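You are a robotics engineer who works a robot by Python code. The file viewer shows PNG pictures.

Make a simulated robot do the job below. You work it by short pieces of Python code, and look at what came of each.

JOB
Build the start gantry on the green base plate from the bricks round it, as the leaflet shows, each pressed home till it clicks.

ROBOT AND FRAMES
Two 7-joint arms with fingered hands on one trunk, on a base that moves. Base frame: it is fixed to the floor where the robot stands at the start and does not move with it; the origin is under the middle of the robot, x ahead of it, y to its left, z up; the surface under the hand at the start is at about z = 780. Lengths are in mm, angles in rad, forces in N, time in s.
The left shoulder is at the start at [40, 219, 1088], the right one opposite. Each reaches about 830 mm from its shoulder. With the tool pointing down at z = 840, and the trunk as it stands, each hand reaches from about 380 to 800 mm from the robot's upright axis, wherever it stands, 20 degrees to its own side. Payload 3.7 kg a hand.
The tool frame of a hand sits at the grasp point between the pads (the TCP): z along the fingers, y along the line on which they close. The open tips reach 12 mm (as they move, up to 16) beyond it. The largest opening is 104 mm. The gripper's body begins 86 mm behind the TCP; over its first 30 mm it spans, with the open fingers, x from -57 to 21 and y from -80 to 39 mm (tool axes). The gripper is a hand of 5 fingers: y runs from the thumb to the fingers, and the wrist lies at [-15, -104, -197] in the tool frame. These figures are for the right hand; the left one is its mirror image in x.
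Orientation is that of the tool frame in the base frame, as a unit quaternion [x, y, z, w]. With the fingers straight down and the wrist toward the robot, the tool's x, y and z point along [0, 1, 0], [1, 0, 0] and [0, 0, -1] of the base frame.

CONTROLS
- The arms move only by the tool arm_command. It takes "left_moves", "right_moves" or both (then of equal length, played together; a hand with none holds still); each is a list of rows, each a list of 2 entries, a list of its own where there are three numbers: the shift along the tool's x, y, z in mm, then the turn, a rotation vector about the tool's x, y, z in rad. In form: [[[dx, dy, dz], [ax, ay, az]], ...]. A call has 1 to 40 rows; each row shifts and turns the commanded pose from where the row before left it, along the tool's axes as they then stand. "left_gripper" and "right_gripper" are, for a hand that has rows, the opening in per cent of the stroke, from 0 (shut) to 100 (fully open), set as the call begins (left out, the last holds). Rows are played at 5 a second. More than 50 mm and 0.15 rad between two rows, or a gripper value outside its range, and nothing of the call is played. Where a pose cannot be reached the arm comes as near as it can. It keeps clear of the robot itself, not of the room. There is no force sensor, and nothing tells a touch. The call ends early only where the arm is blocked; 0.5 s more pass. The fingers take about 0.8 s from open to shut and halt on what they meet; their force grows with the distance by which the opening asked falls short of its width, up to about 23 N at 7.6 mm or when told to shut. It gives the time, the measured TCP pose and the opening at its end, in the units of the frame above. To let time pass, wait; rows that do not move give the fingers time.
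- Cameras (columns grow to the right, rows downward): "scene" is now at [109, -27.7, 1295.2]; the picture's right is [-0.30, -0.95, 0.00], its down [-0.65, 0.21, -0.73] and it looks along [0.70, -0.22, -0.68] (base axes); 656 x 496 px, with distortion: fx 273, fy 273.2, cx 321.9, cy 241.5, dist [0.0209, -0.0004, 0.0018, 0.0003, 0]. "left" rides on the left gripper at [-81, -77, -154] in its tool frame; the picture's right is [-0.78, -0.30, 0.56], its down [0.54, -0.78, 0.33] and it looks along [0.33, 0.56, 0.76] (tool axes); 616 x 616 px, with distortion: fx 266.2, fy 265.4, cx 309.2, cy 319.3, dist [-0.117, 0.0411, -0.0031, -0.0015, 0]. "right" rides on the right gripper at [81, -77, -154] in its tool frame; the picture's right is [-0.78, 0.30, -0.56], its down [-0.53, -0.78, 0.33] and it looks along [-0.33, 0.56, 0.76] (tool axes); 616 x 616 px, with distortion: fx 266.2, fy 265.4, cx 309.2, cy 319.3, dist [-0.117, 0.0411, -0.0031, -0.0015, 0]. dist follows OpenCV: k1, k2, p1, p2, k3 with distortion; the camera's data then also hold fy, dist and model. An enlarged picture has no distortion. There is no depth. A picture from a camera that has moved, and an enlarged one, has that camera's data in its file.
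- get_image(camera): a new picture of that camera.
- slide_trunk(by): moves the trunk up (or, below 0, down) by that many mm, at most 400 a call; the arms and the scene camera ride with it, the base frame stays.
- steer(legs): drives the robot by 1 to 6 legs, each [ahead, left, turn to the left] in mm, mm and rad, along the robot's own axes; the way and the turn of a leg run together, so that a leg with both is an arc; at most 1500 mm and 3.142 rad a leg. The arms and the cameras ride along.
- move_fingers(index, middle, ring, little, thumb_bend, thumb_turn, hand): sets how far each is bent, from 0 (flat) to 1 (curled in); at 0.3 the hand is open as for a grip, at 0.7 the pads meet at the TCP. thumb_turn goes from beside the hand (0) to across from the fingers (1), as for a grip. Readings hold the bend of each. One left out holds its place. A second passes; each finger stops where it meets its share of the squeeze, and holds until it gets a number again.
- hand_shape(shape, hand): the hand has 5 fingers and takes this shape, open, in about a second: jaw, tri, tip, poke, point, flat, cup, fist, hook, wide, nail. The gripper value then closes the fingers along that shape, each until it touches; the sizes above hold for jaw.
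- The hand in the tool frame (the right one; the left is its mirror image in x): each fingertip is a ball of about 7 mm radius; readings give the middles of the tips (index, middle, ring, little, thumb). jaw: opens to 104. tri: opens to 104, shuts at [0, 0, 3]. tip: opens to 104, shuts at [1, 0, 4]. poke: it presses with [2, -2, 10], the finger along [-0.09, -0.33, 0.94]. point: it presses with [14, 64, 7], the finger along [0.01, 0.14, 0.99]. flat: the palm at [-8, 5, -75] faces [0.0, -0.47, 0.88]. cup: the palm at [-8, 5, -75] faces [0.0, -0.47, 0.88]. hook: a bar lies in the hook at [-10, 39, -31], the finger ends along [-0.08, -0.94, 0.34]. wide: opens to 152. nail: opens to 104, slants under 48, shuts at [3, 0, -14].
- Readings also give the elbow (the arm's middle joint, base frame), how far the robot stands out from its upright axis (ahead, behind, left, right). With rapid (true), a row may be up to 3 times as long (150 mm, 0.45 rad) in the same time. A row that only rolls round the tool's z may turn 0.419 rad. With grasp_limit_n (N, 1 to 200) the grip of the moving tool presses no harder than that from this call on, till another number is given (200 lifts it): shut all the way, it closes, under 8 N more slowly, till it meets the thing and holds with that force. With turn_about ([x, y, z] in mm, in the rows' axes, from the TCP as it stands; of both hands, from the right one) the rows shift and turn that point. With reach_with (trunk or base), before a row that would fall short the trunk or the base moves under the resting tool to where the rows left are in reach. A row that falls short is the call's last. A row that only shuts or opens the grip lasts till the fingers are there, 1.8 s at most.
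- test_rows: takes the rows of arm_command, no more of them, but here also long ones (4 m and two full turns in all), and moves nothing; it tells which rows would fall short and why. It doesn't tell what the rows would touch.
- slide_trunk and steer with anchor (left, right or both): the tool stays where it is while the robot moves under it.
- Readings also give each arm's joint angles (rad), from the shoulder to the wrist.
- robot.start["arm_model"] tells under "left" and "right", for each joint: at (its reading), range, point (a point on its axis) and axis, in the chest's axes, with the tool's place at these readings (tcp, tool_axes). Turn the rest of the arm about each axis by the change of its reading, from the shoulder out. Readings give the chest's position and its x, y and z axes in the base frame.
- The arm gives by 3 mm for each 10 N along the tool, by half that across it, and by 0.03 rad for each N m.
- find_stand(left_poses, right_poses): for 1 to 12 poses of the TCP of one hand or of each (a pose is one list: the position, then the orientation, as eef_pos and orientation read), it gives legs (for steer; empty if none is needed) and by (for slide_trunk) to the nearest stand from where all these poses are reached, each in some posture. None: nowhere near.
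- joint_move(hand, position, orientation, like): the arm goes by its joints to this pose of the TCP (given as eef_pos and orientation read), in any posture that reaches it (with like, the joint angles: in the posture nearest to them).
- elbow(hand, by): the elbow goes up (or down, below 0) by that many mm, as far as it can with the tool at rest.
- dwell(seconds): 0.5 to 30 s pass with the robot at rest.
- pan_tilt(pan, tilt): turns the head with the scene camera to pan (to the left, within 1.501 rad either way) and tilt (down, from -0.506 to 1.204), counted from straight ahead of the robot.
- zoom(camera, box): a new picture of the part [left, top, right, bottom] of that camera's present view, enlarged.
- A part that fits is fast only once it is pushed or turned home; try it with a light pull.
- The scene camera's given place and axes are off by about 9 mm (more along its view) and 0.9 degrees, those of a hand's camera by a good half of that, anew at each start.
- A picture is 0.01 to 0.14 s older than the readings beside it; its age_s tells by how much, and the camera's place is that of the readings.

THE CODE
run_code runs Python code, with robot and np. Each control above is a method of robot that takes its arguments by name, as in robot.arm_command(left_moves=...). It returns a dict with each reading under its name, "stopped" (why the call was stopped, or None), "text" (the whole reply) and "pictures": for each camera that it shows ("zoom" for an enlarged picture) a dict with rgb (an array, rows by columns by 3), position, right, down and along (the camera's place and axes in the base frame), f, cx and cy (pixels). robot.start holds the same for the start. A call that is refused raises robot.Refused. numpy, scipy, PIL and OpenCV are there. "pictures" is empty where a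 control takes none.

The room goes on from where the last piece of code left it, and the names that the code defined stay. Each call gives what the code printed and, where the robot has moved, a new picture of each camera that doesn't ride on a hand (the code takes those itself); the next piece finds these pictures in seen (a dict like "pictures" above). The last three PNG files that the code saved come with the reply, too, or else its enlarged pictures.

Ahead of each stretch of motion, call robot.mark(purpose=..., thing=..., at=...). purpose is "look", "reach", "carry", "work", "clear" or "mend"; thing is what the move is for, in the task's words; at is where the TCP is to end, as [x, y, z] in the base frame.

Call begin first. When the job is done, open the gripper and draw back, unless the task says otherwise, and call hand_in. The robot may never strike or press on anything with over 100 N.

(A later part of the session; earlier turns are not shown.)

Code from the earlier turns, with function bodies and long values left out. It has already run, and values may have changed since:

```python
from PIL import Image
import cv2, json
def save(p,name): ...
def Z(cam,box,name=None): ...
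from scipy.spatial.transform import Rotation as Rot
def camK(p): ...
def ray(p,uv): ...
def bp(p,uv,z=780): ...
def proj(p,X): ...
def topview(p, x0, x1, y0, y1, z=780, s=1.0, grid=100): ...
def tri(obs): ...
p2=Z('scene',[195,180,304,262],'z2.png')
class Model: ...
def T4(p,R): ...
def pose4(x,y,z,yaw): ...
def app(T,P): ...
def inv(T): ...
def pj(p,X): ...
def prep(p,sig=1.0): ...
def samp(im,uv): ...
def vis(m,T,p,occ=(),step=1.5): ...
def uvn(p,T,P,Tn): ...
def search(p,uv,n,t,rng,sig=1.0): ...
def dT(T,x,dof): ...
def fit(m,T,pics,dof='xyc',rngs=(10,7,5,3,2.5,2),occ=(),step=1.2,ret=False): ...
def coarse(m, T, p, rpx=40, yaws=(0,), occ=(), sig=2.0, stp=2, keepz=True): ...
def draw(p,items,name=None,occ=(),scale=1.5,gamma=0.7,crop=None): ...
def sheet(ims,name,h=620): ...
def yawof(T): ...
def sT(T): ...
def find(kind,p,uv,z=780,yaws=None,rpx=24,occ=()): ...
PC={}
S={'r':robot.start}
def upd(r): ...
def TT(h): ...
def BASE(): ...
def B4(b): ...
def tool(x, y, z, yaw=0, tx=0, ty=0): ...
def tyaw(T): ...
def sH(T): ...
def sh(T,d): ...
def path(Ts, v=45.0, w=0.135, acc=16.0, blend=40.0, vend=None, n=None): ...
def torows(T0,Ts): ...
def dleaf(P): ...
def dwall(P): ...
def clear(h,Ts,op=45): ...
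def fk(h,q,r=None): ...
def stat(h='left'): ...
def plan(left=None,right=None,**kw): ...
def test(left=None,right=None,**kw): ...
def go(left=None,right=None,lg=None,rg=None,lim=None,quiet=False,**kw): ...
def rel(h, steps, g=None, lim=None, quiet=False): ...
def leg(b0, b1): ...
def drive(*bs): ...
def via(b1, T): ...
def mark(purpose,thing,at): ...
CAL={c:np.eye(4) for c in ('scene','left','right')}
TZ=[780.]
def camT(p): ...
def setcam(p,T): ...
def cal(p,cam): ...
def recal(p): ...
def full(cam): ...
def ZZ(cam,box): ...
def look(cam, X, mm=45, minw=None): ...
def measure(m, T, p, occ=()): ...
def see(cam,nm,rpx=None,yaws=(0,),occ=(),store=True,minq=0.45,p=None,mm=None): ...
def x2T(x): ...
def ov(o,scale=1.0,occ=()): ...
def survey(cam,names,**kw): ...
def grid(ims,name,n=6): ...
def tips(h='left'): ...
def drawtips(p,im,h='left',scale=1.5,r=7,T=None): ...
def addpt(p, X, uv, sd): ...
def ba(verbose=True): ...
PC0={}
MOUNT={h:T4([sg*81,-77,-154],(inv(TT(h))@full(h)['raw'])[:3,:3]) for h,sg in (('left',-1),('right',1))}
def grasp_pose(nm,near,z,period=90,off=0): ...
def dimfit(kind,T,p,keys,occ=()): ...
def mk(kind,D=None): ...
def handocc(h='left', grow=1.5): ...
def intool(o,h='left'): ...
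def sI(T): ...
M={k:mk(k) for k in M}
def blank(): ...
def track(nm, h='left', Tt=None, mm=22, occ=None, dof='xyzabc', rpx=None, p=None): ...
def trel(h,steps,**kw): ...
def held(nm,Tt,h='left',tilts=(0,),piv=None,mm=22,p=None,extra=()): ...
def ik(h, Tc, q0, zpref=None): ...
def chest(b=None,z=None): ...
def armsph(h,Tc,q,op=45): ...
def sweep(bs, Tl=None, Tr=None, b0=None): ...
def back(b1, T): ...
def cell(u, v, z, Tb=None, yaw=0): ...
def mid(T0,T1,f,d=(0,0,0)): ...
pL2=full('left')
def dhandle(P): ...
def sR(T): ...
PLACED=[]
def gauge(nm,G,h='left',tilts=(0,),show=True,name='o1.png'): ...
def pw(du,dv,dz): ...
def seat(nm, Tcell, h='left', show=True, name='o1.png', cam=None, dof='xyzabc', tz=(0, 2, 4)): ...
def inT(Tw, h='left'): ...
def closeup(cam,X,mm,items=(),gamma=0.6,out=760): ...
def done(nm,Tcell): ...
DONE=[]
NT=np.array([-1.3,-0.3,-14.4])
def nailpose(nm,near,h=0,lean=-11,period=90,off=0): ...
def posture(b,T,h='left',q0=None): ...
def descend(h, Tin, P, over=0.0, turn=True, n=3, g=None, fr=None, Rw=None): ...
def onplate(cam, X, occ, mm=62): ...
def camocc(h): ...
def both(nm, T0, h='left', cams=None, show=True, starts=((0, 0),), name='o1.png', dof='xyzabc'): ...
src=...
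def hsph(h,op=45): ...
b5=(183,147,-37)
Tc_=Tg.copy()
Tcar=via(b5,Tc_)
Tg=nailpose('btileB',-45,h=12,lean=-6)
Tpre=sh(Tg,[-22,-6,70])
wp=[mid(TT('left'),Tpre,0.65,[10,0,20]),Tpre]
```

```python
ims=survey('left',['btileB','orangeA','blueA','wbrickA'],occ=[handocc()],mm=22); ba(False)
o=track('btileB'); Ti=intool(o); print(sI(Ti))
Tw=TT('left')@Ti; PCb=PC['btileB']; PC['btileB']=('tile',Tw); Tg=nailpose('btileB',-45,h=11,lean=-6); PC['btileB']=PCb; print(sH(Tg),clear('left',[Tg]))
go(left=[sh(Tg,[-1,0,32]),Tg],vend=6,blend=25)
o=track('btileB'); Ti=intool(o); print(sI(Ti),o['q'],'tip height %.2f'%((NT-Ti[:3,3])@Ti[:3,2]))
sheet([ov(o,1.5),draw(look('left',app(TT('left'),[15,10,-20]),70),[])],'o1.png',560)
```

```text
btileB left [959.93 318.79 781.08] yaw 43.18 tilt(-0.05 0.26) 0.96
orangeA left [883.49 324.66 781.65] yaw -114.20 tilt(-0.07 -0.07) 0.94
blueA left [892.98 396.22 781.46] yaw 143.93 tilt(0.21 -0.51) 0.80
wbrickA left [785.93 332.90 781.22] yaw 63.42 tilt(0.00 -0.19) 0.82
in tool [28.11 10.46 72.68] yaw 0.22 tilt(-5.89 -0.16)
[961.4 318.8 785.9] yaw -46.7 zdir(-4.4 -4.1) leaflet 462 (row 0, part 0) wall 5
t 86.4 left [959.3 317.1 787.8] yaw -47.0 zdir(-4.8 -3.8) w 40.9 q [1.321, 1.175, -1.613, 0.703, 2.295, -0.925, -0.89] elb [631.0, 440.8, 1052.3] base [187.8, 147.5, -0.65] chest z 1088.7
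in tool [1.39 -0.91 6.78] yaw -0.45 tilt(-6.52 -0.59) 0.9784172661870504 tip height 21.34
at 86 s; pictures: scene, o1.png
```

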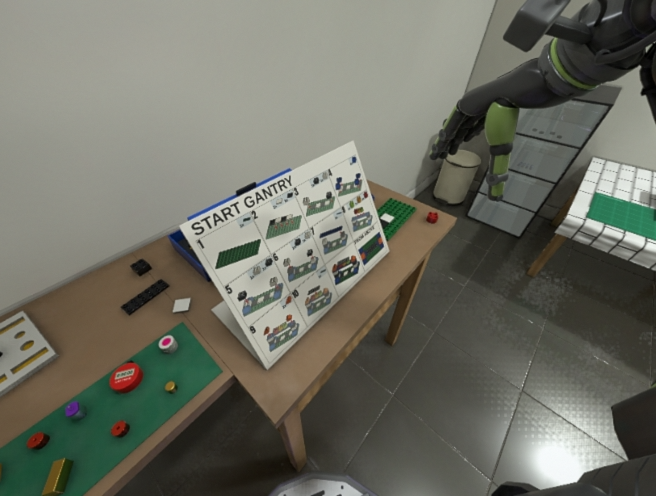

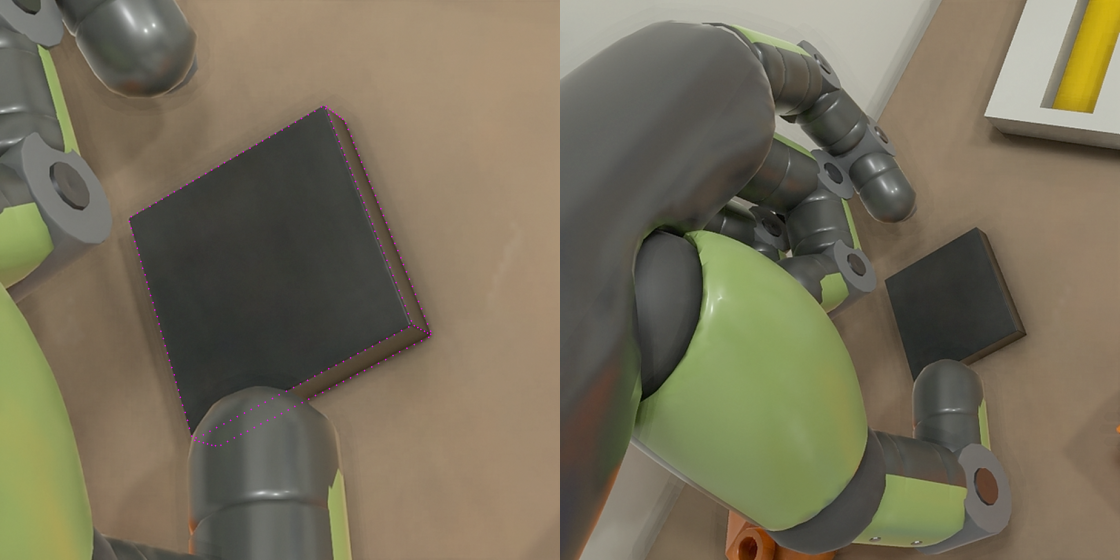

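```python
descend('left',Ti,NT-9.2*Ti[:3,2],over=1.4)
rel('left',[[0,0,0]],g=0,lim=5)
o=track('btileB'); G=intool(o); print(sI(G),o['q'],'tip height %.2f'%((NT-G[:3,3])@G[:3,2])); print(tips()[[0,4]])
if 25<S['r']['left_gripper_width']<29:
    mark('carry','black tile',cell(7,3,4))
    rel('left',[[0,0,4],[-1,0,8],[-2,0,10]])
    o=held('btileB',G,tilts=(-10,0,10)); G=intool(o); print(sI(G),o['q'])
sheet([ov(o,1.5)],'o1.png',420)
```

```text
t 87.6 left [960.8 318.4 773.7] yaw -46.7 zdir(-4.7 -4.0) w 40.9 q [1.279, 1.159, -1.597, 0.674, 2.32, -0.911, -0.915] elb [630.1, 438.4, 1046.8] base [187.8, 147.5, -0.65] chest z 1088.7
t 88.7 left [960.4 318.6 773.7] yaw -46.7 zdir(-4.7 -4.0) w 28.4 q [1.279, 1.161, -1.599, 0.679, 2.32, -0.909, -0.913] elb [631.9, 438.8, 1046.8] base [187.8, 147.5, -0.65] chest z 1088.7
in tool [-1.13 -1.70 -6.92] yaw 1.28 tilt(-6.89 -0.71) 0.8290598290598291 tip height 7.43
[[ -3.2  19.9 -14. ]
 [ -2.1 -24.2 -15.1]]
t 90.0 left [955.4 318.2 795.4] yaw -46.7 zdir(-4.7 -4.0) w 26.2 q [1.337, 1.21, -1.604, 0.763, 2.253, -0.922, -0.84] elb [626.9, 450.4, 1057.5] base [187.8, 147.5, -0.65] chest z 1088.7
in tool [-0.91 -0.68 -5.54] yaw -0.15 tilt(-9.70 -1.19) 0.9611650485436893
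at 90 s; pictures: scene, o1.png
```

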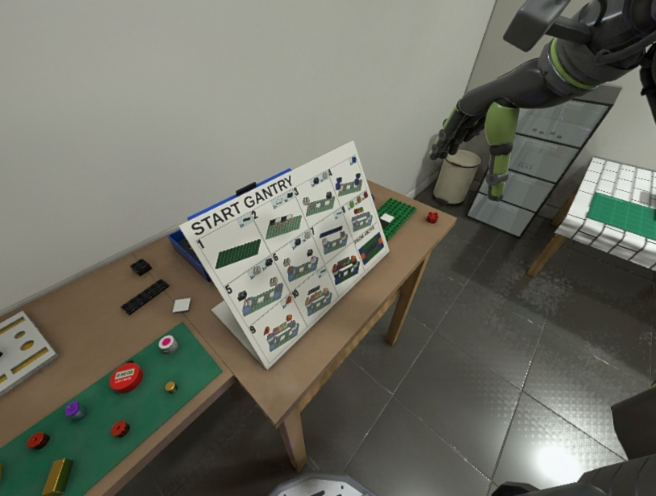

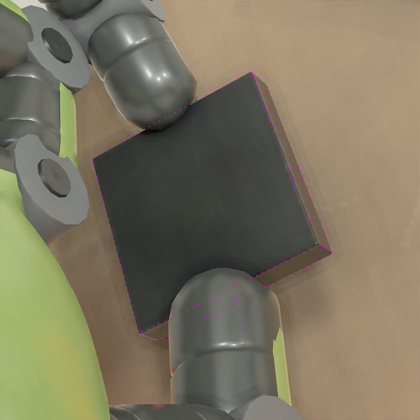

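```python
def armclear(wp,h='left',op=45,b=None,T0=None,q0=None,**kw):
    C=chest(b); q=np.array(S['r'][h+'_joint angles']) if q0 is None else q0; res={}; es=[]
    for i,T in enumerate(path([TT(h) if T0 is None else T0]+list(wp),**kw)):
        Tc=inv(C)@T; q,e=ik(h,Tc,q); s=armsph(h,Tc,q,op); W=app(C,s[:,:3]); n=len(hsph(h)); es.append(e)
        for k,d in (('leaf',dleaf(W)),('wall',dwall(W)),('handle',dhandle(W)),('case',dcase(W))):
            for part,sl in (('hand',slice(0,n)),('arm',slice(n,None))):
                v=(d-s[:,3])[sl]; res[part+' '+k]=min(res.get(part+' '+k,(1e9,)),(round(float(v.min())),i,int(v.argmin())))
    print({k:v for k,v in res.items() if v[0]<120},'ik err %.1f'%max(es),'end elbow',app(C,fk(h,q)[1][3]),'q',q); return q
def dbox(P,T,hs):
    d=np.abs(app(inv(T),P))-hs; return np.linalg.norm(np.maximum(d,0),axis=1)+np.minimum(d.max(1),0)
def dcase(P): return np.minimum(dbox(P,pose4(793,-262,797,np.radians(-7)),[95,130,20]),dbox(P,pose4(680,-250,888,np.radians(-7)),[22,130,112]))
Tt=cell(7.1,3,11,yaw=0)@inv(G); b4=(0,-800,0); print(sH(Tt))
Tc_=Tt.copy(); Tc_[:3,3]=[530,-620,1087]; Tcar=via(b4,Tc_); print(sH(Tcar)); sweep([b4],Tl=Tcar)
Tm=mid(TT('left'),Tcar,0.3); Tm[:3,3]=[900,170,960]
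wp=[sh(TT('left'),[-5,-12,55]),Tm,Tcar]; armclear(wp,blend=80); test(left=wp,blend=80)
```

```text
[472.9 -632.1 792.1] yaw -3.2 zdir(-1.7 -9.6)
[718.7 -30.0 1087.0] yaw -40.5 zdir(-7.2 -6.6)
{'left leaf': (30, (-12, -595)), 'left wall': (132, (187, 147)), 'left handle': (141, (187, 147)), 'right leaf': (220, (187, 147)), 'legs': (21, (167, 111)), 'table': (246, (167, 111))}
{'hand leaf': (106, 13, 10), 'hand wall': (11, 0, 18), 'arm wall': (16, 2, 13), 'arm handle': (45, 2, 11), 'hand case': (102, 13, 23)} ik err 0.0 end elbow [ 647.93  350.09 1191.16] q [ 2.03  0.83 -1.58  1.68  1.56 -1.32  0.89]
left 14 rows leaflet 106 (row 13, part 10) wall 11
every row is in reach
left fingertips at the last pose, as now bent (base frame): [[735.0, -44.0, 1100.0], [731.0, -16.0, 1141.0], [739.0, -1.0, 1145.0], [746.0, 8.0, 1149.0], [703.0, -17.0, 1102.0]]
at 90 s; pictures: scene
```

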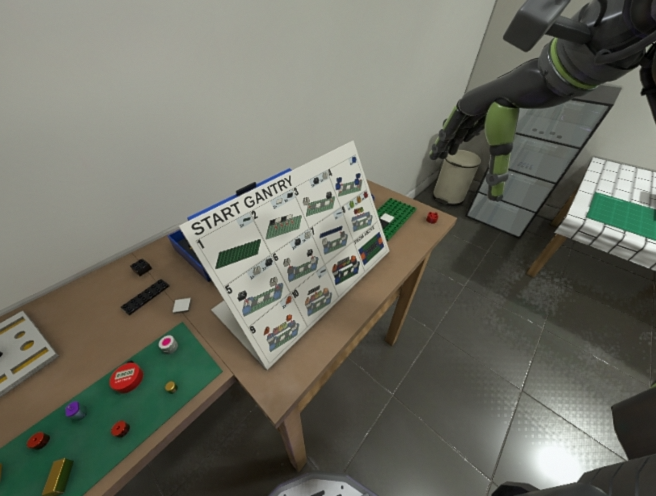

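```python
Tm[:3,3]=[910,170,935]
wp=[sh(TT('left'),[-4,-28,42]),Tm,Tcar]; armclear(wp,blend=80)
go(left=wp,blend=80)
drive(b4)
o=held('btileB',G,tilts=(-4,0,4)); G=intool(o); print(sI(G),o['q'],S['r']['left_gripper_width'])
assert o['q']>0.6
Tt=cell(7.05,3,12,yaw=0)@inv(G); wp=[sh(Tt,[5,-8,90]),Tt]; print(sH(Tt),clear('left',plan(left=wp)['left'],32))
go(left=wp,vend=6,blend=60)
def guess(G,h='left'):
    # the held part's pose in the plate's nominal world, roughly
    return camT(full(h))@inv(MOUNT[h]@CAL[h])@G
T,R,G,ps_=both('btileB',guess(G),starts=((0,0),(0,5),(0,-5)))
```

```text
{'hand leaf': (106, 13, 10), 'hand wall': (10, 0, 18), 'arm wall': (24, 2, 13), 'arm handle': (49, 0, 11), 'hand case': (102, 13, 23)} ik err 0.0 end elbow [ 646.85  350.85 1193.87] q [ 2.05  0.83 -1.6   1.68  1.57 -1.31  0.89]
t 93.8 left [718.3 -30.0 1085.9] yaw -40.3 zdir(-7.1 -6.3) w 26.1 q [2.122, 0.827, -1.698, 1.684, 1.613, -1.269, 0.894] elb [639.8, 356.3, 1206.1] base [187.8, 147.5, -0.65] chest z 1087.1
base [8.3, -803.6, 0.02] t 99.4 out [593.0, 387.0, 509.0, 586.0]
in tool [-0.84 -0.64 -5.39] yaw -0.48 tilt(-12.72 0.60) 0.8966105465295292 25.7
[473.0 -631.6 793.3] yaw -3.6 zdir(-0.2 -12.7) leaflet 60 (row 3, part 18) wall 334
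t 101.9 left [473.0 -631.4 795.4] yaw -3.8 zdir(-0.3 -12.6) w 25.8 q [1.573, 0.991, -1.946, 2.093, 0.737, -0.822, 1.464] elb [226.9, -327.7, 1079.6] base [8.3, -803.5, 0.02] chest z 1086.0
btileB u 113.62 v 48.38 z 11.92 yaw 0.10 tilt(-5.25 -2.11) q 0.67 [0.86, 0.9] | in tool [-0.16 1.02 -4.60] yaw -0.86 tilt(-17.84 2.76)
at 102 s; pictures: scene, o1.png
```

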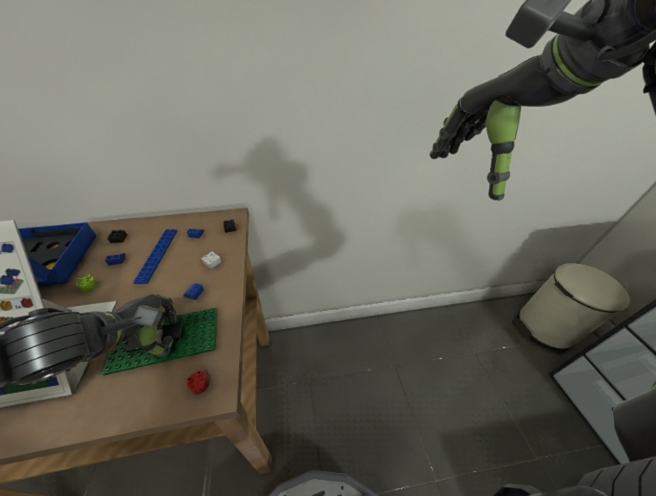

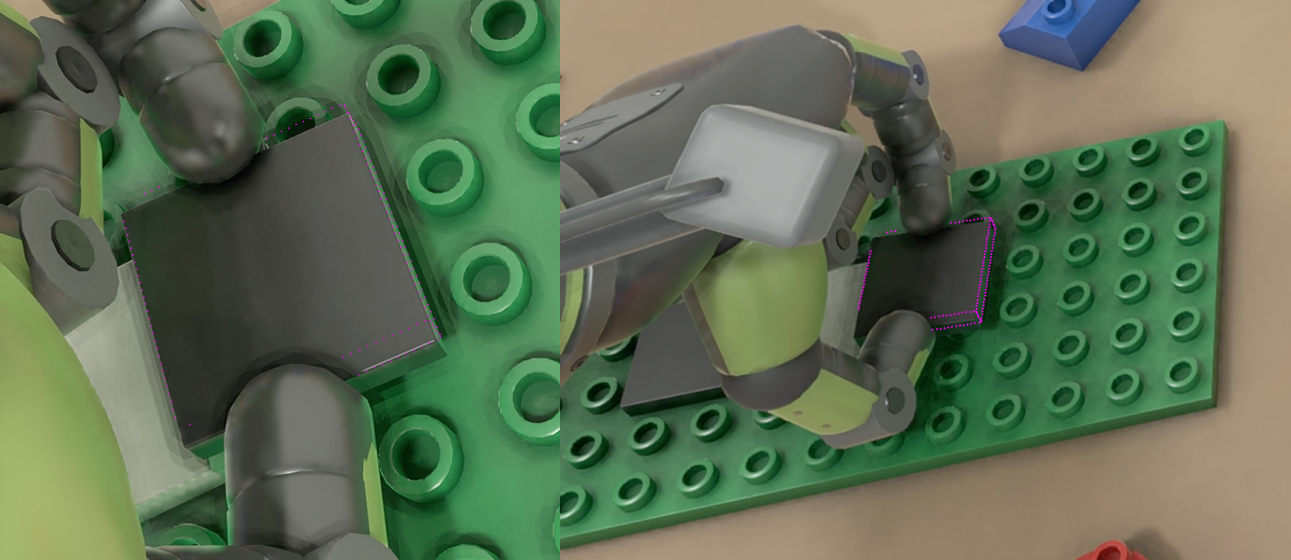

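```python
def both(nm,T0=None,h='left',cams=None,show=True,starts=((0,0),),name='o1.png',dof='xyzabc',G=None,jit=True):
    cams=cams or (h,'scene'); m=M[PC[nm][0]]; ho=[handocc(h),camocc(h)]; ps=[]; As={}; qs=[]
    if G is not None: T0=guess(G,h)
    ext={'p12':(96,16),'p6':(48,16)}.get(m.kind,(8,8))
    for cam in cams:
        Xb=T0[:3,3].copy(); Xb[2]=TZ[0]+8; A,q=onplate(cam,Xb,ho+[(m,T0)]+PLACED,62 if Xb[2]>T0[2,3]-30 else 85); qs.append(round(q,2))
        if A is None or q<0.4: continue
        if G is not None and cam==h: T0=A@T0
        X=app(T0,[[a*ext[0],b*ext[1],m.h/2] for a in(-1,1) for b in(-1,1)])
        p=look(cam,app(inv(A),X),22); ps.append(setcam(p,A@camT(p))); As[cam]=A
    best=None; ss=[(np.array([0,0,dz]),a) for dz,a in starts]
    if jit: ss+=[(np.array(d),0) for d in ([1.2,0,0],[-1.2,0,0],[0,1.2,0],[0,-1.2,0])]
    for d,a in ss:
        T=sh(T0,d); T[:3,:3]=Rot.from_rotvec(np.radians(a)*TT(h)[:3,1]).as_matrix()@T[:3,:3]
        T,q=fit(m,T,ps,dof,occ=ho+PLACED,rngs=(10,7,5,3,2,2))
        if best is None or q>best[1]: best=(T,q)
    T,q=best; R=inv(PC['base'][1])@T; Gt=inT(inv(As[h])@T,h) if h in As else None
    print(nm,sR(R),'q %.2f'%q,qs,'|',sI(Gt) if Gt is not None else '')
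    if show: sheet([draw(p,[(m,T)],occ=ho+PLACED) for p in ps],name,520)
    S['q']=q; return T,R,Gt,ps
T,R,G,ps_=both('btileB',G=intool(o),starts=((0,0),(0,5),(0,-5)))
```

```text
btileB u 113.64 v 46.67 z 12.10 yaw -0.42 tilt(-5.11 1.99) q 0.92 [0.86, 0.9] | in tool [-0.25 -0.68 -4.77] yaw -0.31 tilt(-17.77 -1.34)
at 102 s; pictures: o1.png
```

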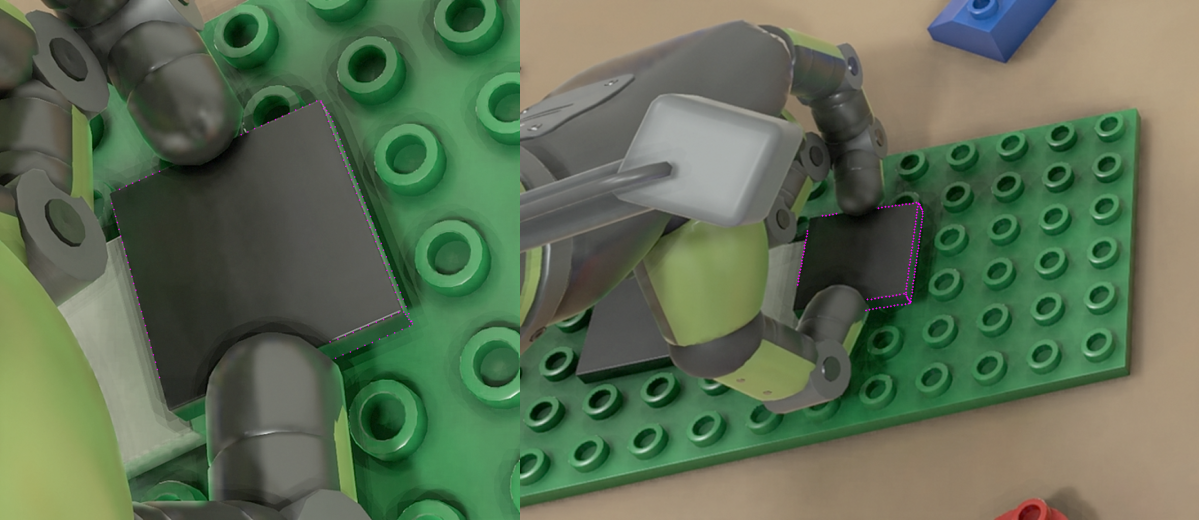

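```python
def servo(T,Tt,G,h='left',rot=(1,1,1),fl=(0.6,1,1),fz=(0.35,0.75,1),g=None,lim=None,quiet=True):
    # T: measured, Tt: wanted (plate's nominal world); rot: share of the turn about the tool's x, y, z
    H=TT(h); Rw=H[:3,:3]; d=Tt[:3,3]-T[:3,3]; rv=Rot.from_matrix(Tt[:3,:3]@T[:3,:3].T).as_rotvec(); rv=Rw@((Rw.T@rv)*np.array(rot)); c=app(H,G[:3,3]); Ts=[]
    for a,b in zip(fl,fz):
        R=Rot.from_rotvec(rv*a).as_matrix(); Ts.append(T4(c-R@c+d*[a,a,b],R)@H)
    kw={h+'_moves':torows(H,Ts)}
    if g is not None: kw[h+'_gripper']=g
    if lim is not None: kw['grasp_limit_n']=lim
    upd(robot.arm_command(**kw))
    if not quiet: stat(h)
servo(T,cell(7.01,3,6.3),G,rot=(0.7,0.3,1))
T,R,G,ps_=both('btileB',G=G,starts=((0,0),(0,3)),show=False); blank()
```

```text
btileB u 111.78 v 47.84 z 5.88 yaw 0.43 tilt(-3.77 0.42) q 0.89 [0.86, 0.89] | in tool [-0.26 -0.66 -4.79] yaw -0.27 tilt(-18.00 -1.37)
at 103 s; pictures: scene, n.png
```

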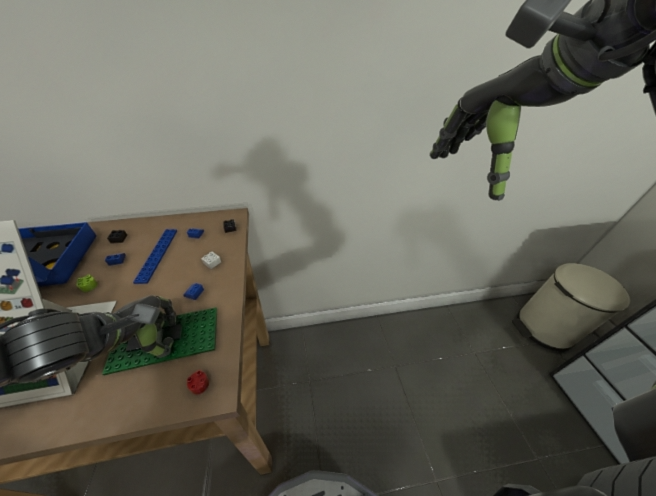

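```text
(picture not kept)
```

```python
def offs(T,Tc):
    D=inv(Tc)@T; return D[:3,3],np.degrees(Rot.from_matrix(D[:3,:3]).as_rotvec())
def presstile(nm,Tc,T):
    mark('work',LABEL[nm],Tc)
    rel('left',[[0,0,0],[0,0,0.8],[0,0,5],pw(0.7,0,6)],g=37,quiet=True)
    T,R,Gt,ps_=both(nm,T,show=False); d,a=offs(T,Tc)
    if np.abs(d[:2]).max()<0.7 and d[2]<4.3:
        rel('left',[[0,0,0],[0,0,-5],[0,0,-4.5],[0,0,-4.5],[0,0,-4.5],[0,0,-3.5],[0,0,0]],g=0,lim=200,quiet=True)
        T,R,Gt,ps_=both(nm,sh(Tc,[0,0,.3]),starts=((0,0),(1.5,0)))
    return T
LABEL={n:l for l,ns in {'black tile':['btileA','btileB'],'white tile':['wtileA','wtileB'],'white brick':['wbrickA','wbrickB','wbrickC'],'black brick':['bbrickA','bbrickB','bbrickC'],'blue slope':['blueA','blueB','blueC','blueD'],'orange slope':['orangeA','orangeB'],'long blue plate':['p12'],'black plate':['p6'],'red round brick':['red'],'yellow round brick':['yellow'],'green round brick':['green']}.items() for n in ns}
servo(T,cell(7.015,3,2.8),G,rot=(0,0,0.5),fl=(1,1,1),fz=(0.3,0.7,1))
T,R,G,ps_=both('btileB',G=G,starts=((0,0),(0,3))); d,a=offs(T,cell(7,3,0))
if np.abs(d[:2]).max()<0.5 and d[2]<4.1: T=presstile('btileB',cell(7,3,0),T)
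```

```text
btileB u 111.96 v 48.28 z 3.53 yaw 0.07 tilt(-2.35 0.64) q 0.90 [0.86, 0.89] | in tool [-0.26 -0.50 -4.68] yaw -0.27 tilt(-16.60 -1.61)
btileB u 112.03 v 48.15 z 3.32 yaw -0.02 tilt(-0.41 0.99) q 0.89 [0.85, 0.88] | in tool [3.71 -0.39 5.94] yaw -0.11 tilt(-14.70 -1.91)
btileB u 111.84 v 47.99 z 0.75 yaw 0.07 tilt(-2.08 -0.07) q 0.80 [0.89, 0.91] | in tool [1.67 -1.31 -3.73] yaw -0.31 tilt(-16.41 -0.31)
at 109 s; pictures: scene, o1.png
```

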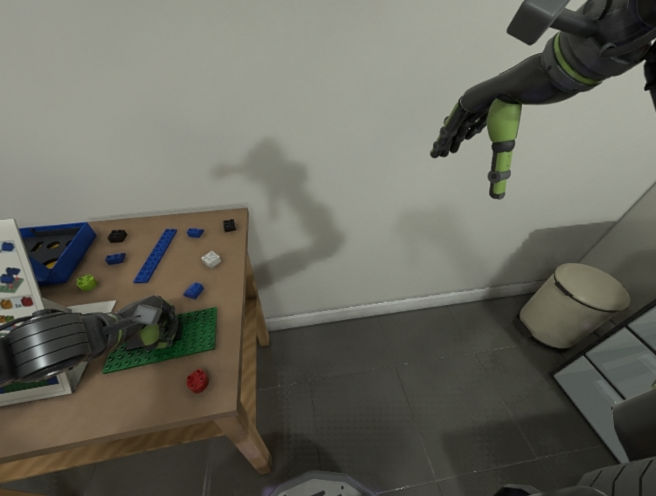

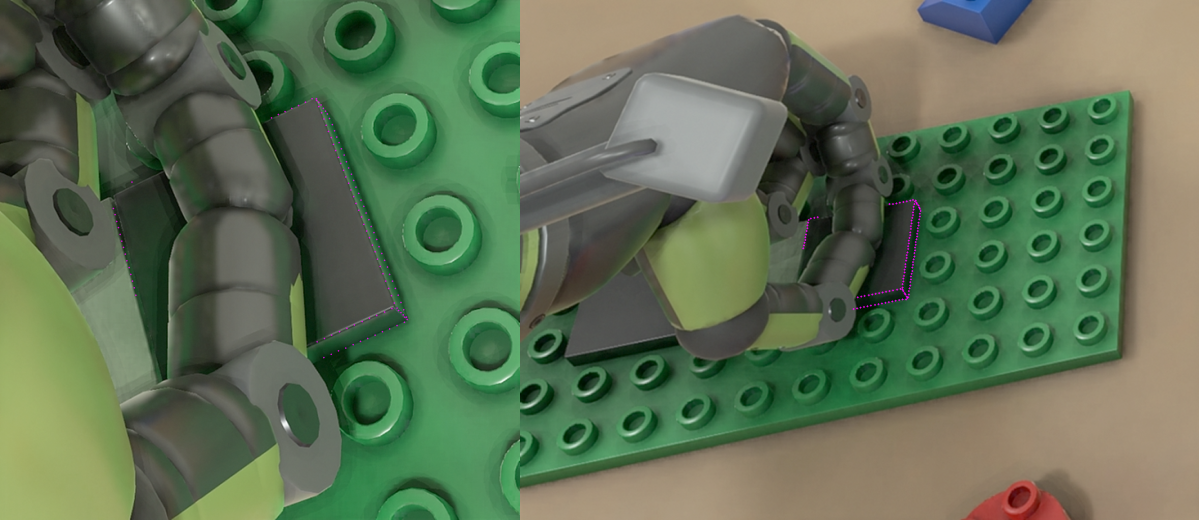

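```python
stat('left')
rel('left',[pw(-1,0,-2),pw(-1,0,-2),[0,0,0]])
T,R,Gt,ps_=both('btileB',cell(7,3,0.2),starts=((0,0),(1.,0)))
```

```text
t 108.9 left [474.6 -631.8 784.0] yaw -3.2 zdir(-1.3 -14.2) w 0.1 q [1.569, 0.983, -1.967, 2.056, 0.754, -0.773, 1.468] elb [234.5, -329.2, 1077.1] base [8.2, -803.5, 0.02] chest z 1083.9
t 109.7 left [474.7 -631.7 783.7] yaw -3.5 zdir(-1.2 -14.3) w 0.1 q [1.566, 0.986, -1.967, 2.053, 0.752, -0.766, 1.464] elb [231.5, -327.8, 1076.6] base [8.3, -803.6, 0.018] chest z 1084.3
btileB u 111.06 v 49.31 z -0.78 yaw -0.15 tilt(-5.89 1.21) q 0.74 [0.91, 0.91] | in tool [2.70 -0.09 -2.70] yaw -0.25 tilt(-20.14 -1.41)
at 110 s; pictures: scene, o1.png
```

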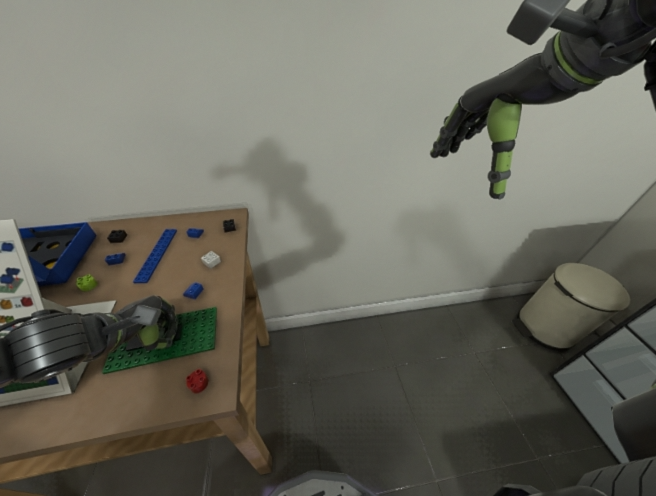

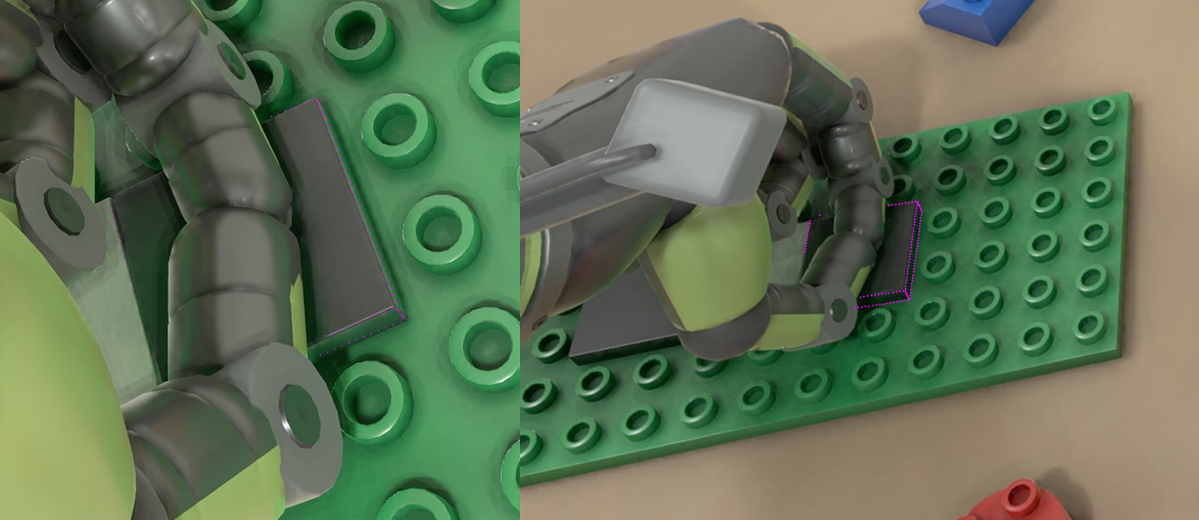

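```python
def flush(nm,Tc,h='left',cams=None,show=True,name='o1.png',mm=24):
    T,R,Gt,ps=both(nm,sh(Tc,[0,0,.2]),h,cams,show=False,dof='zab',jit=False,starts=((0,0),(1.5,0),(3,0)))
    m=M[PC[nm][0]]; ho=[handocc(h),camocc(h)]; Tz,qz=fit(m,sh(Tc,[0,0,.2]),ps,'z',occ=ho+PLACED,rngs=(8,5,3,2)); d,a=offs(T,Tc)
    print('   %s: height %.2f tilt %.2f %.2f | height only %.2f (q %.2f)'%(nm,d[2],a[0],a[1],(Tz-Tc)[2,3],qz))
    if show:
        ims=[]
        for p in ps:
            X=app(Tc,[0,0,m.h/2]); c=pj(p,[X])[0]; r=mm*p['f']/((X-p['position'])@p['along'])*1.2; out=600; s=out/(2*r); A=np.array([[s,0,out/2-s*c[0]],[0,s,out/2-s*c[1]]])
            im=cv2.warpAffine((255*(p['rgb']/255.)**0.6).astype(np.uint8),A,(out,out),flags=cv2.INTER_CUBIC); P,_=vis(m,Tc,p,ho+PLACED,2.0)
            for u in pj(p,app(Tc,P))@A[:,:2].T+A[:,2]: cv2.circle(im,(int(round(u[0])),int(round(u[1]))),1,(255,0,255),-1)
            ims.append(im)
        sheet(ims,name,600)
    return d,a
flush('btileB',cell(7,3,0))
```

```text
btileB u 112.00 v 48.00 z 1.63 yaw -0.17 tilt(-4.46 -0.05) q 0.72 [0.91, 0.91] | in tool [1.18 -1.41 -4.78] yaw -0.22 tilt(-18.78 -0.17)
   btileB: height 1.63 tilt 0.05 -4.46 | height only 0.16 (q 0.71)
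at 110 s; pictures: o1.png
```

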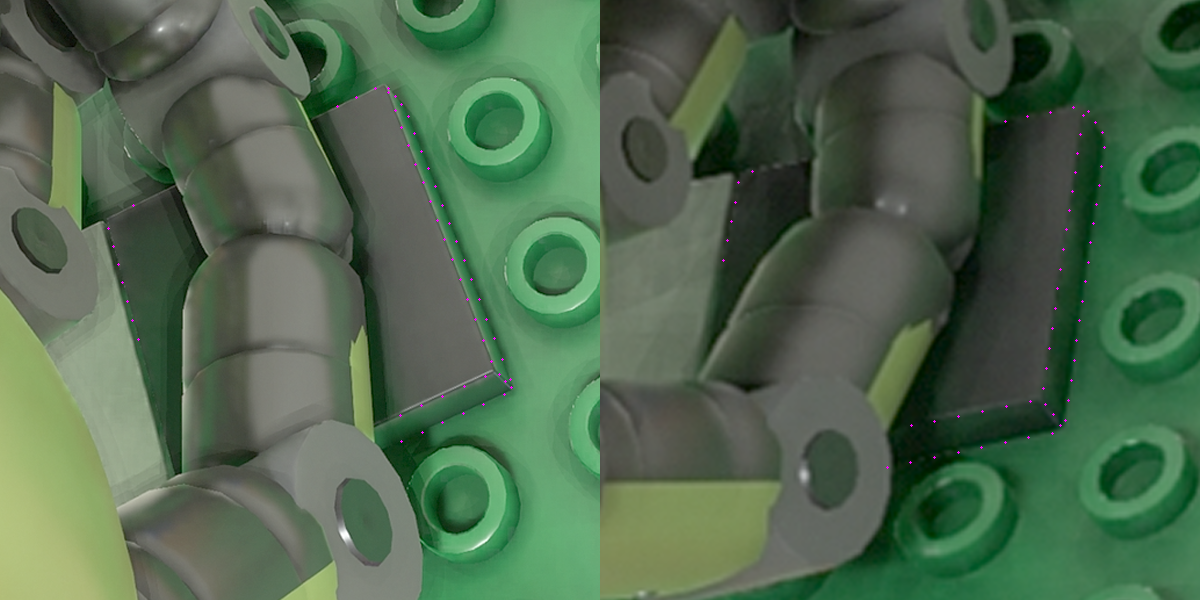

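```python
done('btileB',cell(7,3,0))
for lean in (-13,-17):
  Tg=nailpose('wtileB',-45,h=0,lean=lean); s=hsph('left',41); W=app(Tg,s[:,:3]); d=dleaf(W)-s[:,3]; dc=dcase(W)-s[:,3]; print(lean,sH(Tg),'leaf',np.sort(d)[:3],np.argsort(d)[:3],'case',np.sort(dc)[:3],np.argsort(dc)[:3],'cam',W[0])
Tg=nailpose('wtileB',-45,h=11,lean=-14)
b6=(80,-90,-14); q6=posture(b6,Tg)
Tc_=Tg.copy(); Tc_[:3,3]=[660,50,1090]; qc=posture(b6,Tc_)
wp=[sh(Tg,[0,80,70]),sh(Tg,[0,5,18]),Tg]
armclear(wp,b=b6,T0=Tc_,q0=qc,blend=60,vend=6)
Image.fromarray(topview(recal(pL2),520,920,-260,140,z=TZ[0],s=1.6,grid=50)).save('top.png')
```

```text
-13 [710.5 -55.0 775.7] yaw -44.1 zdir(-9.0 -9.2) leaf [ 41.85  79.49 109.1 ] [0 1 2] case [33.52 33.92 39.53] [23 13 12] cam [619.27 -29.77 952.41]
-17 [709.8 -55.7 775.8] yaw -44.1 zdir(-11.7 -12.0) leaf [ 51.79  89.81 121.55] [0 1 2] case [32.64 34.96 41.77] [23 13 12] cam [627.24 -21.55 955.32]
(80, -90, -14) rel [ 603.13  186.27 -297.6 ] yaw -30 q [ 1.28  0.72 -1.44  1.23  1.68 -0.8  -0.08] err 0.3 elbow [ 452.05  244.3  1016.37] reach 522
   leaf 41 wall 202 handle 190
(80, -90, -14) rel [528.9  276.16   5.7 ] yaw -30 q [ 1.83  0.97 -1.32  1.36  1.89 -1.42  0.02] err 0.2 elbow [ 412.66  311.63 1140.38] reach 499
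   leaf 121 wall 201 handle 158
{'hand leaf': (41, 9, 0), 'arm leaf': (118, 10, 6), 'hand case': (32, 11, 23)} ik err 0.0 end elbow [ 453.49  244.25 1022.49] q [ 1.31  0.73 -1.49  1.23  1.72 -0.78 -0.08]
at 110 s; pictures: top.png
```

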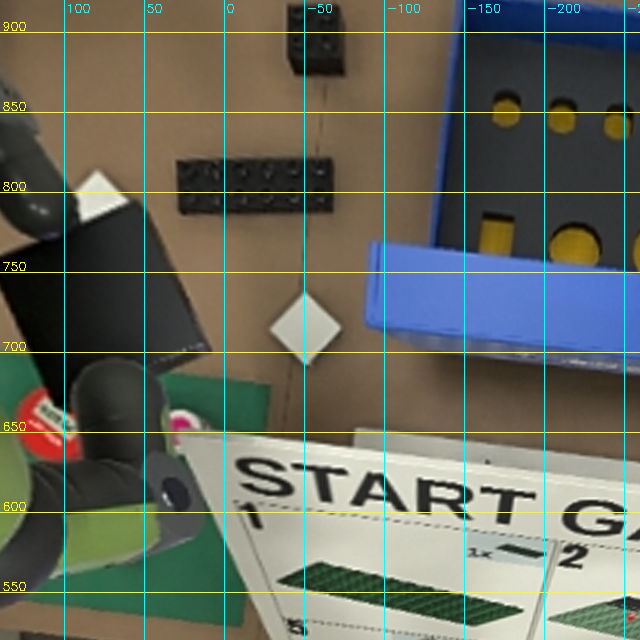

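```python
Tcar=via(b6,Tc_); print(sH(Tcar)); sweep([b6],Tl=Tcar)
Tcar2=sh(Tcar,[0,0,13])
wp=[sh(TT('left'),[0,-5,70]),mid(TT('left'),Tcar2,0.75,[-25,-30,10]),Tcar2]; armclear(wp,blend=80)
mark('reach','white tile',Tg)
go(left=wp,blend=80,lg=40)
PL=list(PLACED)
def check(nm,cams=('scene',),show=False,**kw):
    i=DONE.index(nm); keep=PLACED.pop(i)
    try: r=flush(nm,keep[1],cams=cams,show=show,**kw)
    finally: PLACED.insert(i,keep)
    return r
for nm in DONE: check(nm,cams=('scene','left'))
A,q=onplate('scene',cell(5,3,0)[:3,3],PLACED)
Image.fromarray(closeup('scene',app(inv(A),cell(5,3,3)[:3,3]),50,out=800)).save('o1.png')
```

```text
[532.1 -518.0 1090.0] yaw -29.1 zdir(-6.7 -12.1)
{'left leaf': (33, (6, -713)), 'left wall': (201, (80, -90)), 'left handle': (158, (80, -90)), 'right leaf': (138, (80, -90)), 'legs': (61, (6, -713))}
{'hand leaf': (37, 4, 18), 'arm leaf': (100, 0, 6)} ik err 0.0 end elbow [ 215.63 -331.34 1171.56] q [ 2.03  0.97 -1.59  1.33  2.03 -1.35 -0.02]
t 112.1 left [533.4 -515.7 1091.6] yaw -29.1 zdir(-7.4 -12.3) w 42.2 q [2.059, 0.983, -1.676, 1.351, 2.066, -1.309, -0.038] elb [212.7, -328.1, 1176.9] base [8.3, -803.5, 0.02] chest z 1086.0
btileA u 47.70 v 47.66 z 0.03 yaw 89.96 tilt(-1.92 -0.87) q 0.63 [0.93, 0.89] | in tool [7.18 -22.54 312.36] yaw -115.17 tilt(-15.83 0.90)
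   btileA: height 0.92 tilt -1.92 -0.87 | height only 1.62 (q 0.68)
wtileA u 79.70 v 47.64 z 0.30 yaw -0.06 tilt(-1.74 -1.35) q 0.61 [0.94, 0.91] | in tool [-20.84 -8.67 319.05] yaw -26.76 tilt(-15.35 1.22)
   wtileA: height 1.19 tilt 1.36 -1.74 | height only 1.63 (q 0.56)
btileB u 112.00 v 48.00 z 0.40 yaw -0.00 tilt(-0.78 1.03) q 0.82 [0.94, 0.92] | in tool [-48.89 5.68 325.78] yaw -26.71 tilt(-15.54 -1.28)
   btileB: height 0.40 tilt -1.03 -0.78 | height only 0.12 (q 0.73)
at 112 s; pictures: scene, o1.png
```

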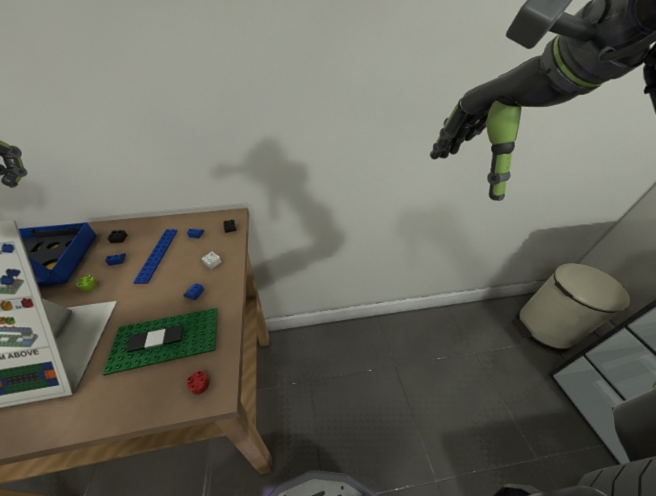

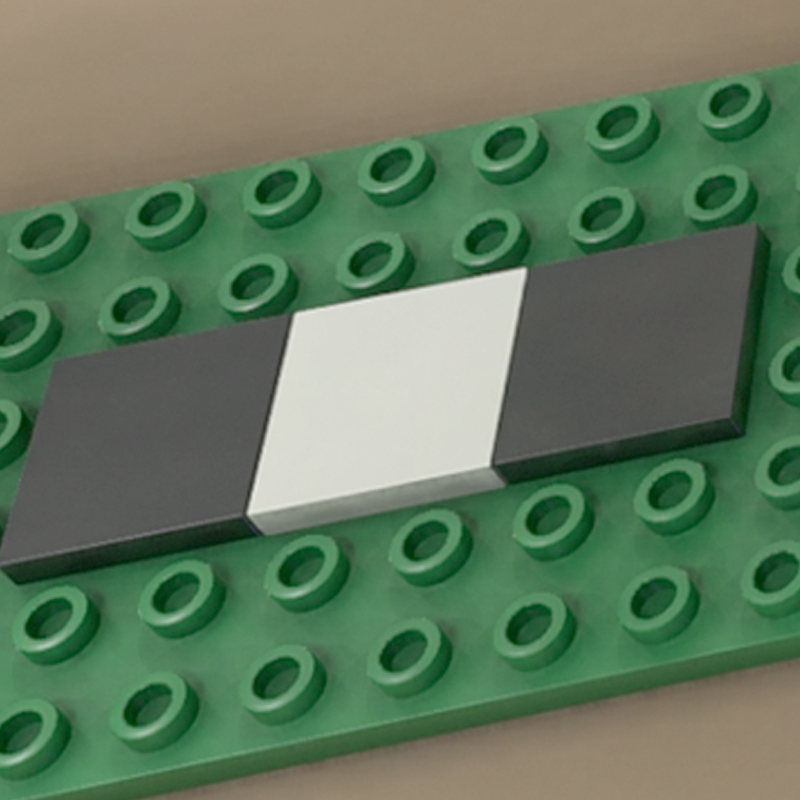

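```python
CELLS={}
def refresh():
    PLACED[:]=[(M[PC[n][0]],PC['base'][1]@CELLS[n]) for n in DONE]
    for n,(m,T) in zip(DONE,PLACED): PC[n]=(PC[n][0],T)
def done(nm,Tcell):
    PC0[nm]=PC[nm]; CELLS[nm]=inv(PC['base'][1])@Tcell; DONE.append(nm); refresh()
for n,T in zip(DONE,[cell(3,3,0,yaw=90),cell(5,3,0),cell(7,3,0)]): CELLS[n]=inv(PC['base'][1])@T
refresh()
for nm in DONE: check(nm,cams=('scene','left'))
drive(b6); stat('left')
sc=full('scene')
pz=look('scene',[655,10,795],50); save(pz,'z1.png')
```

```text
btileA u 48.00 v 48.00 z 0.40 yaw 90.03 tilt(0.91 1.01) q 0.78 [0.93, 0.9] | in tool [6.92 -22.19 311.88] yaw -114.80 tilt(-14.13 -2.04)
   btileA: height 0.40 tilt 0.91 1.01 | height only 0.12 (q 0.71)
wtileA u 80.00 v 48.00 z 0.24 yaw 0.00 tilt(-0.16 0.50) q 0.99 [0.94, 0.91] | in tool [-20.94 -8.22 319.14] yaw -26.62 tilt(-14.76 -1.14)
   wtileA: height 0.24 tilt -0.50 -0.16 | height only 0.15 (q 0.99)
btileB u 112.00 v 48.00 z 0.41 yaw -0.01 tilt(-0.78 1.06) q 0.82 [0.94, 0.92] | in tool [-48.89 5.68 325.77] yaw -26.70 tilt(-15.56 -1.31)
   btileB: height 0.41 tilt -1.06 -0.78 | height only 0.12 (q 0.73)
base [82.4, -97.4, -0.255] t 116.3 out [596.0, 387.0, 536.0, 587.0]
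t 116.3 left [668.5 38.0 1091.4] yaw -44.9 zdir(-10.5 -9.8) w 42.2 q [2.059, 0.984, -1.676, 1.354, 2.063, -1.307, -0.035] elb [407.5, 306.2, 1175.5] base [82.4, -97.4, -0.255] chest z 1086.1
at 116 s; pictures: scene, z1.png
```

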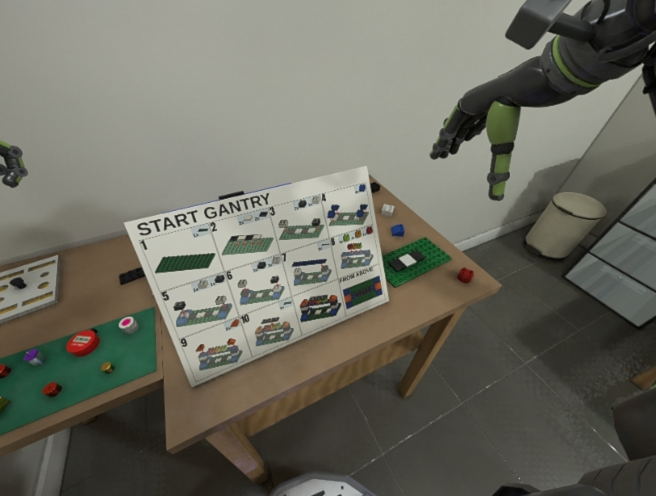

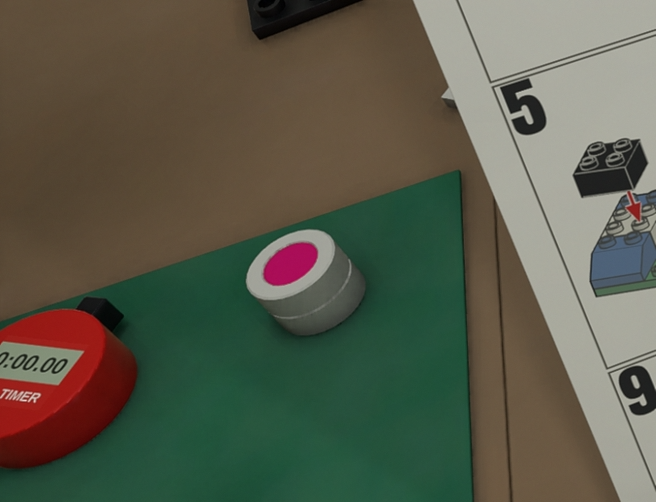

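```python
p2c=setcam(p2,camT(p2)@CAL['scene'])
pot,_=tri([(pz,(290,264)),(p2c,(272,437))]); print('pot top',pot,_, bp(pz,[(247,280),(335,248)],pot[2]))
ims=survey('left',['wtileB','p6','bbrickA'],occ=[handocc()],mm=22); ba(False); refresh()
Tg=nailpose('wtileB',-45,h=11,lean=-14)
thumb=np.array([[-1,-28,-15,8],[0,-41,-18,9],[1,-54,-21,11],[2,-56,-35,12],[3,-54,-50,16],[5,-52,-70,20]],float)
wp=[sh(Tg,[0,70,85]),sh(Tg,[0,3,28]),Tg]; m=[]
for T in path([TT('left')]+wp,blend=50,vend=6)+[sh(Tg,[0,0,-12])]:
    W=app(T,thumb[:,:3]); d=np.hypot(np.maximum(np.linalg.norm(W[:,:2]-pot[:2],axis=1)-15,0),np.maximum(W[:,2]-pot[2],0))-thumb[:,3]; m.append(round(d.min()))
print(m); armclear(wp,blend=50,vend=6); blank()
```

```text
pot top [644.64  15.98 807.06] [0.21, 0.21] [[645.84  28.5  807.06]
 [643.6    2.95 807.06]]
wtileB left [712.38 -53.58 780.89] yaw 45.88 tilt(0.15 -0.36) 0.96
p6 left [801.84 -22.80 778.81] yaw 90.89 tilt(-0.43 0.19) 0.81
bbrickA left [887.47 -61.69 779.12] yaw -0.20 tilt(-0.96 -0.07) 0.98
[278, 247, 205, 163, 121, 86, 59, 39, 28, 21, 17, 17, 14]
{'hand leaf': (38, 9, 0), 'arm leaf': (116, 9, 6), 'hand case': (32, 10, 23)} ik err 0.0 end elbow [ 461.94  239.82 1061.71] q [ 1.49  0.75 -1.81  1.26  1.95 -0.64 -0.14]
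at 116 s; pictures: n.png
```

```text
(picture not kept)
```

```python
go(left=wp,blend=50,vend=6)
o=track('wtileB'); Ti=intool(o); print(sI(Ti),o['q'],'tip height %.2f'%((NT-Ti[:3,3])@Ti[:3,2]))
sheet([ov(o,1.5),full('left')['rgb']],'o1.png',560)
```

```text
t 119.2 left [711.8 -52.5 785.8] yaw -44.0 zdir(-9.5 -9.9) w 42.2 q [1.475, 0.775, -1.798, 1.288, 1.909, -0.632, -0.112] elb [464.9, 244.5, 1060.5] base [82.4, -97.5, -0.255] chest z 1089.7
in tool [3.09 1.11 5.21] yaw -0.00 tilt(-14.90 -0.40) 0.8476656202961421 tip height 20.09
at 119 s; pictures: scene, o1.png
```

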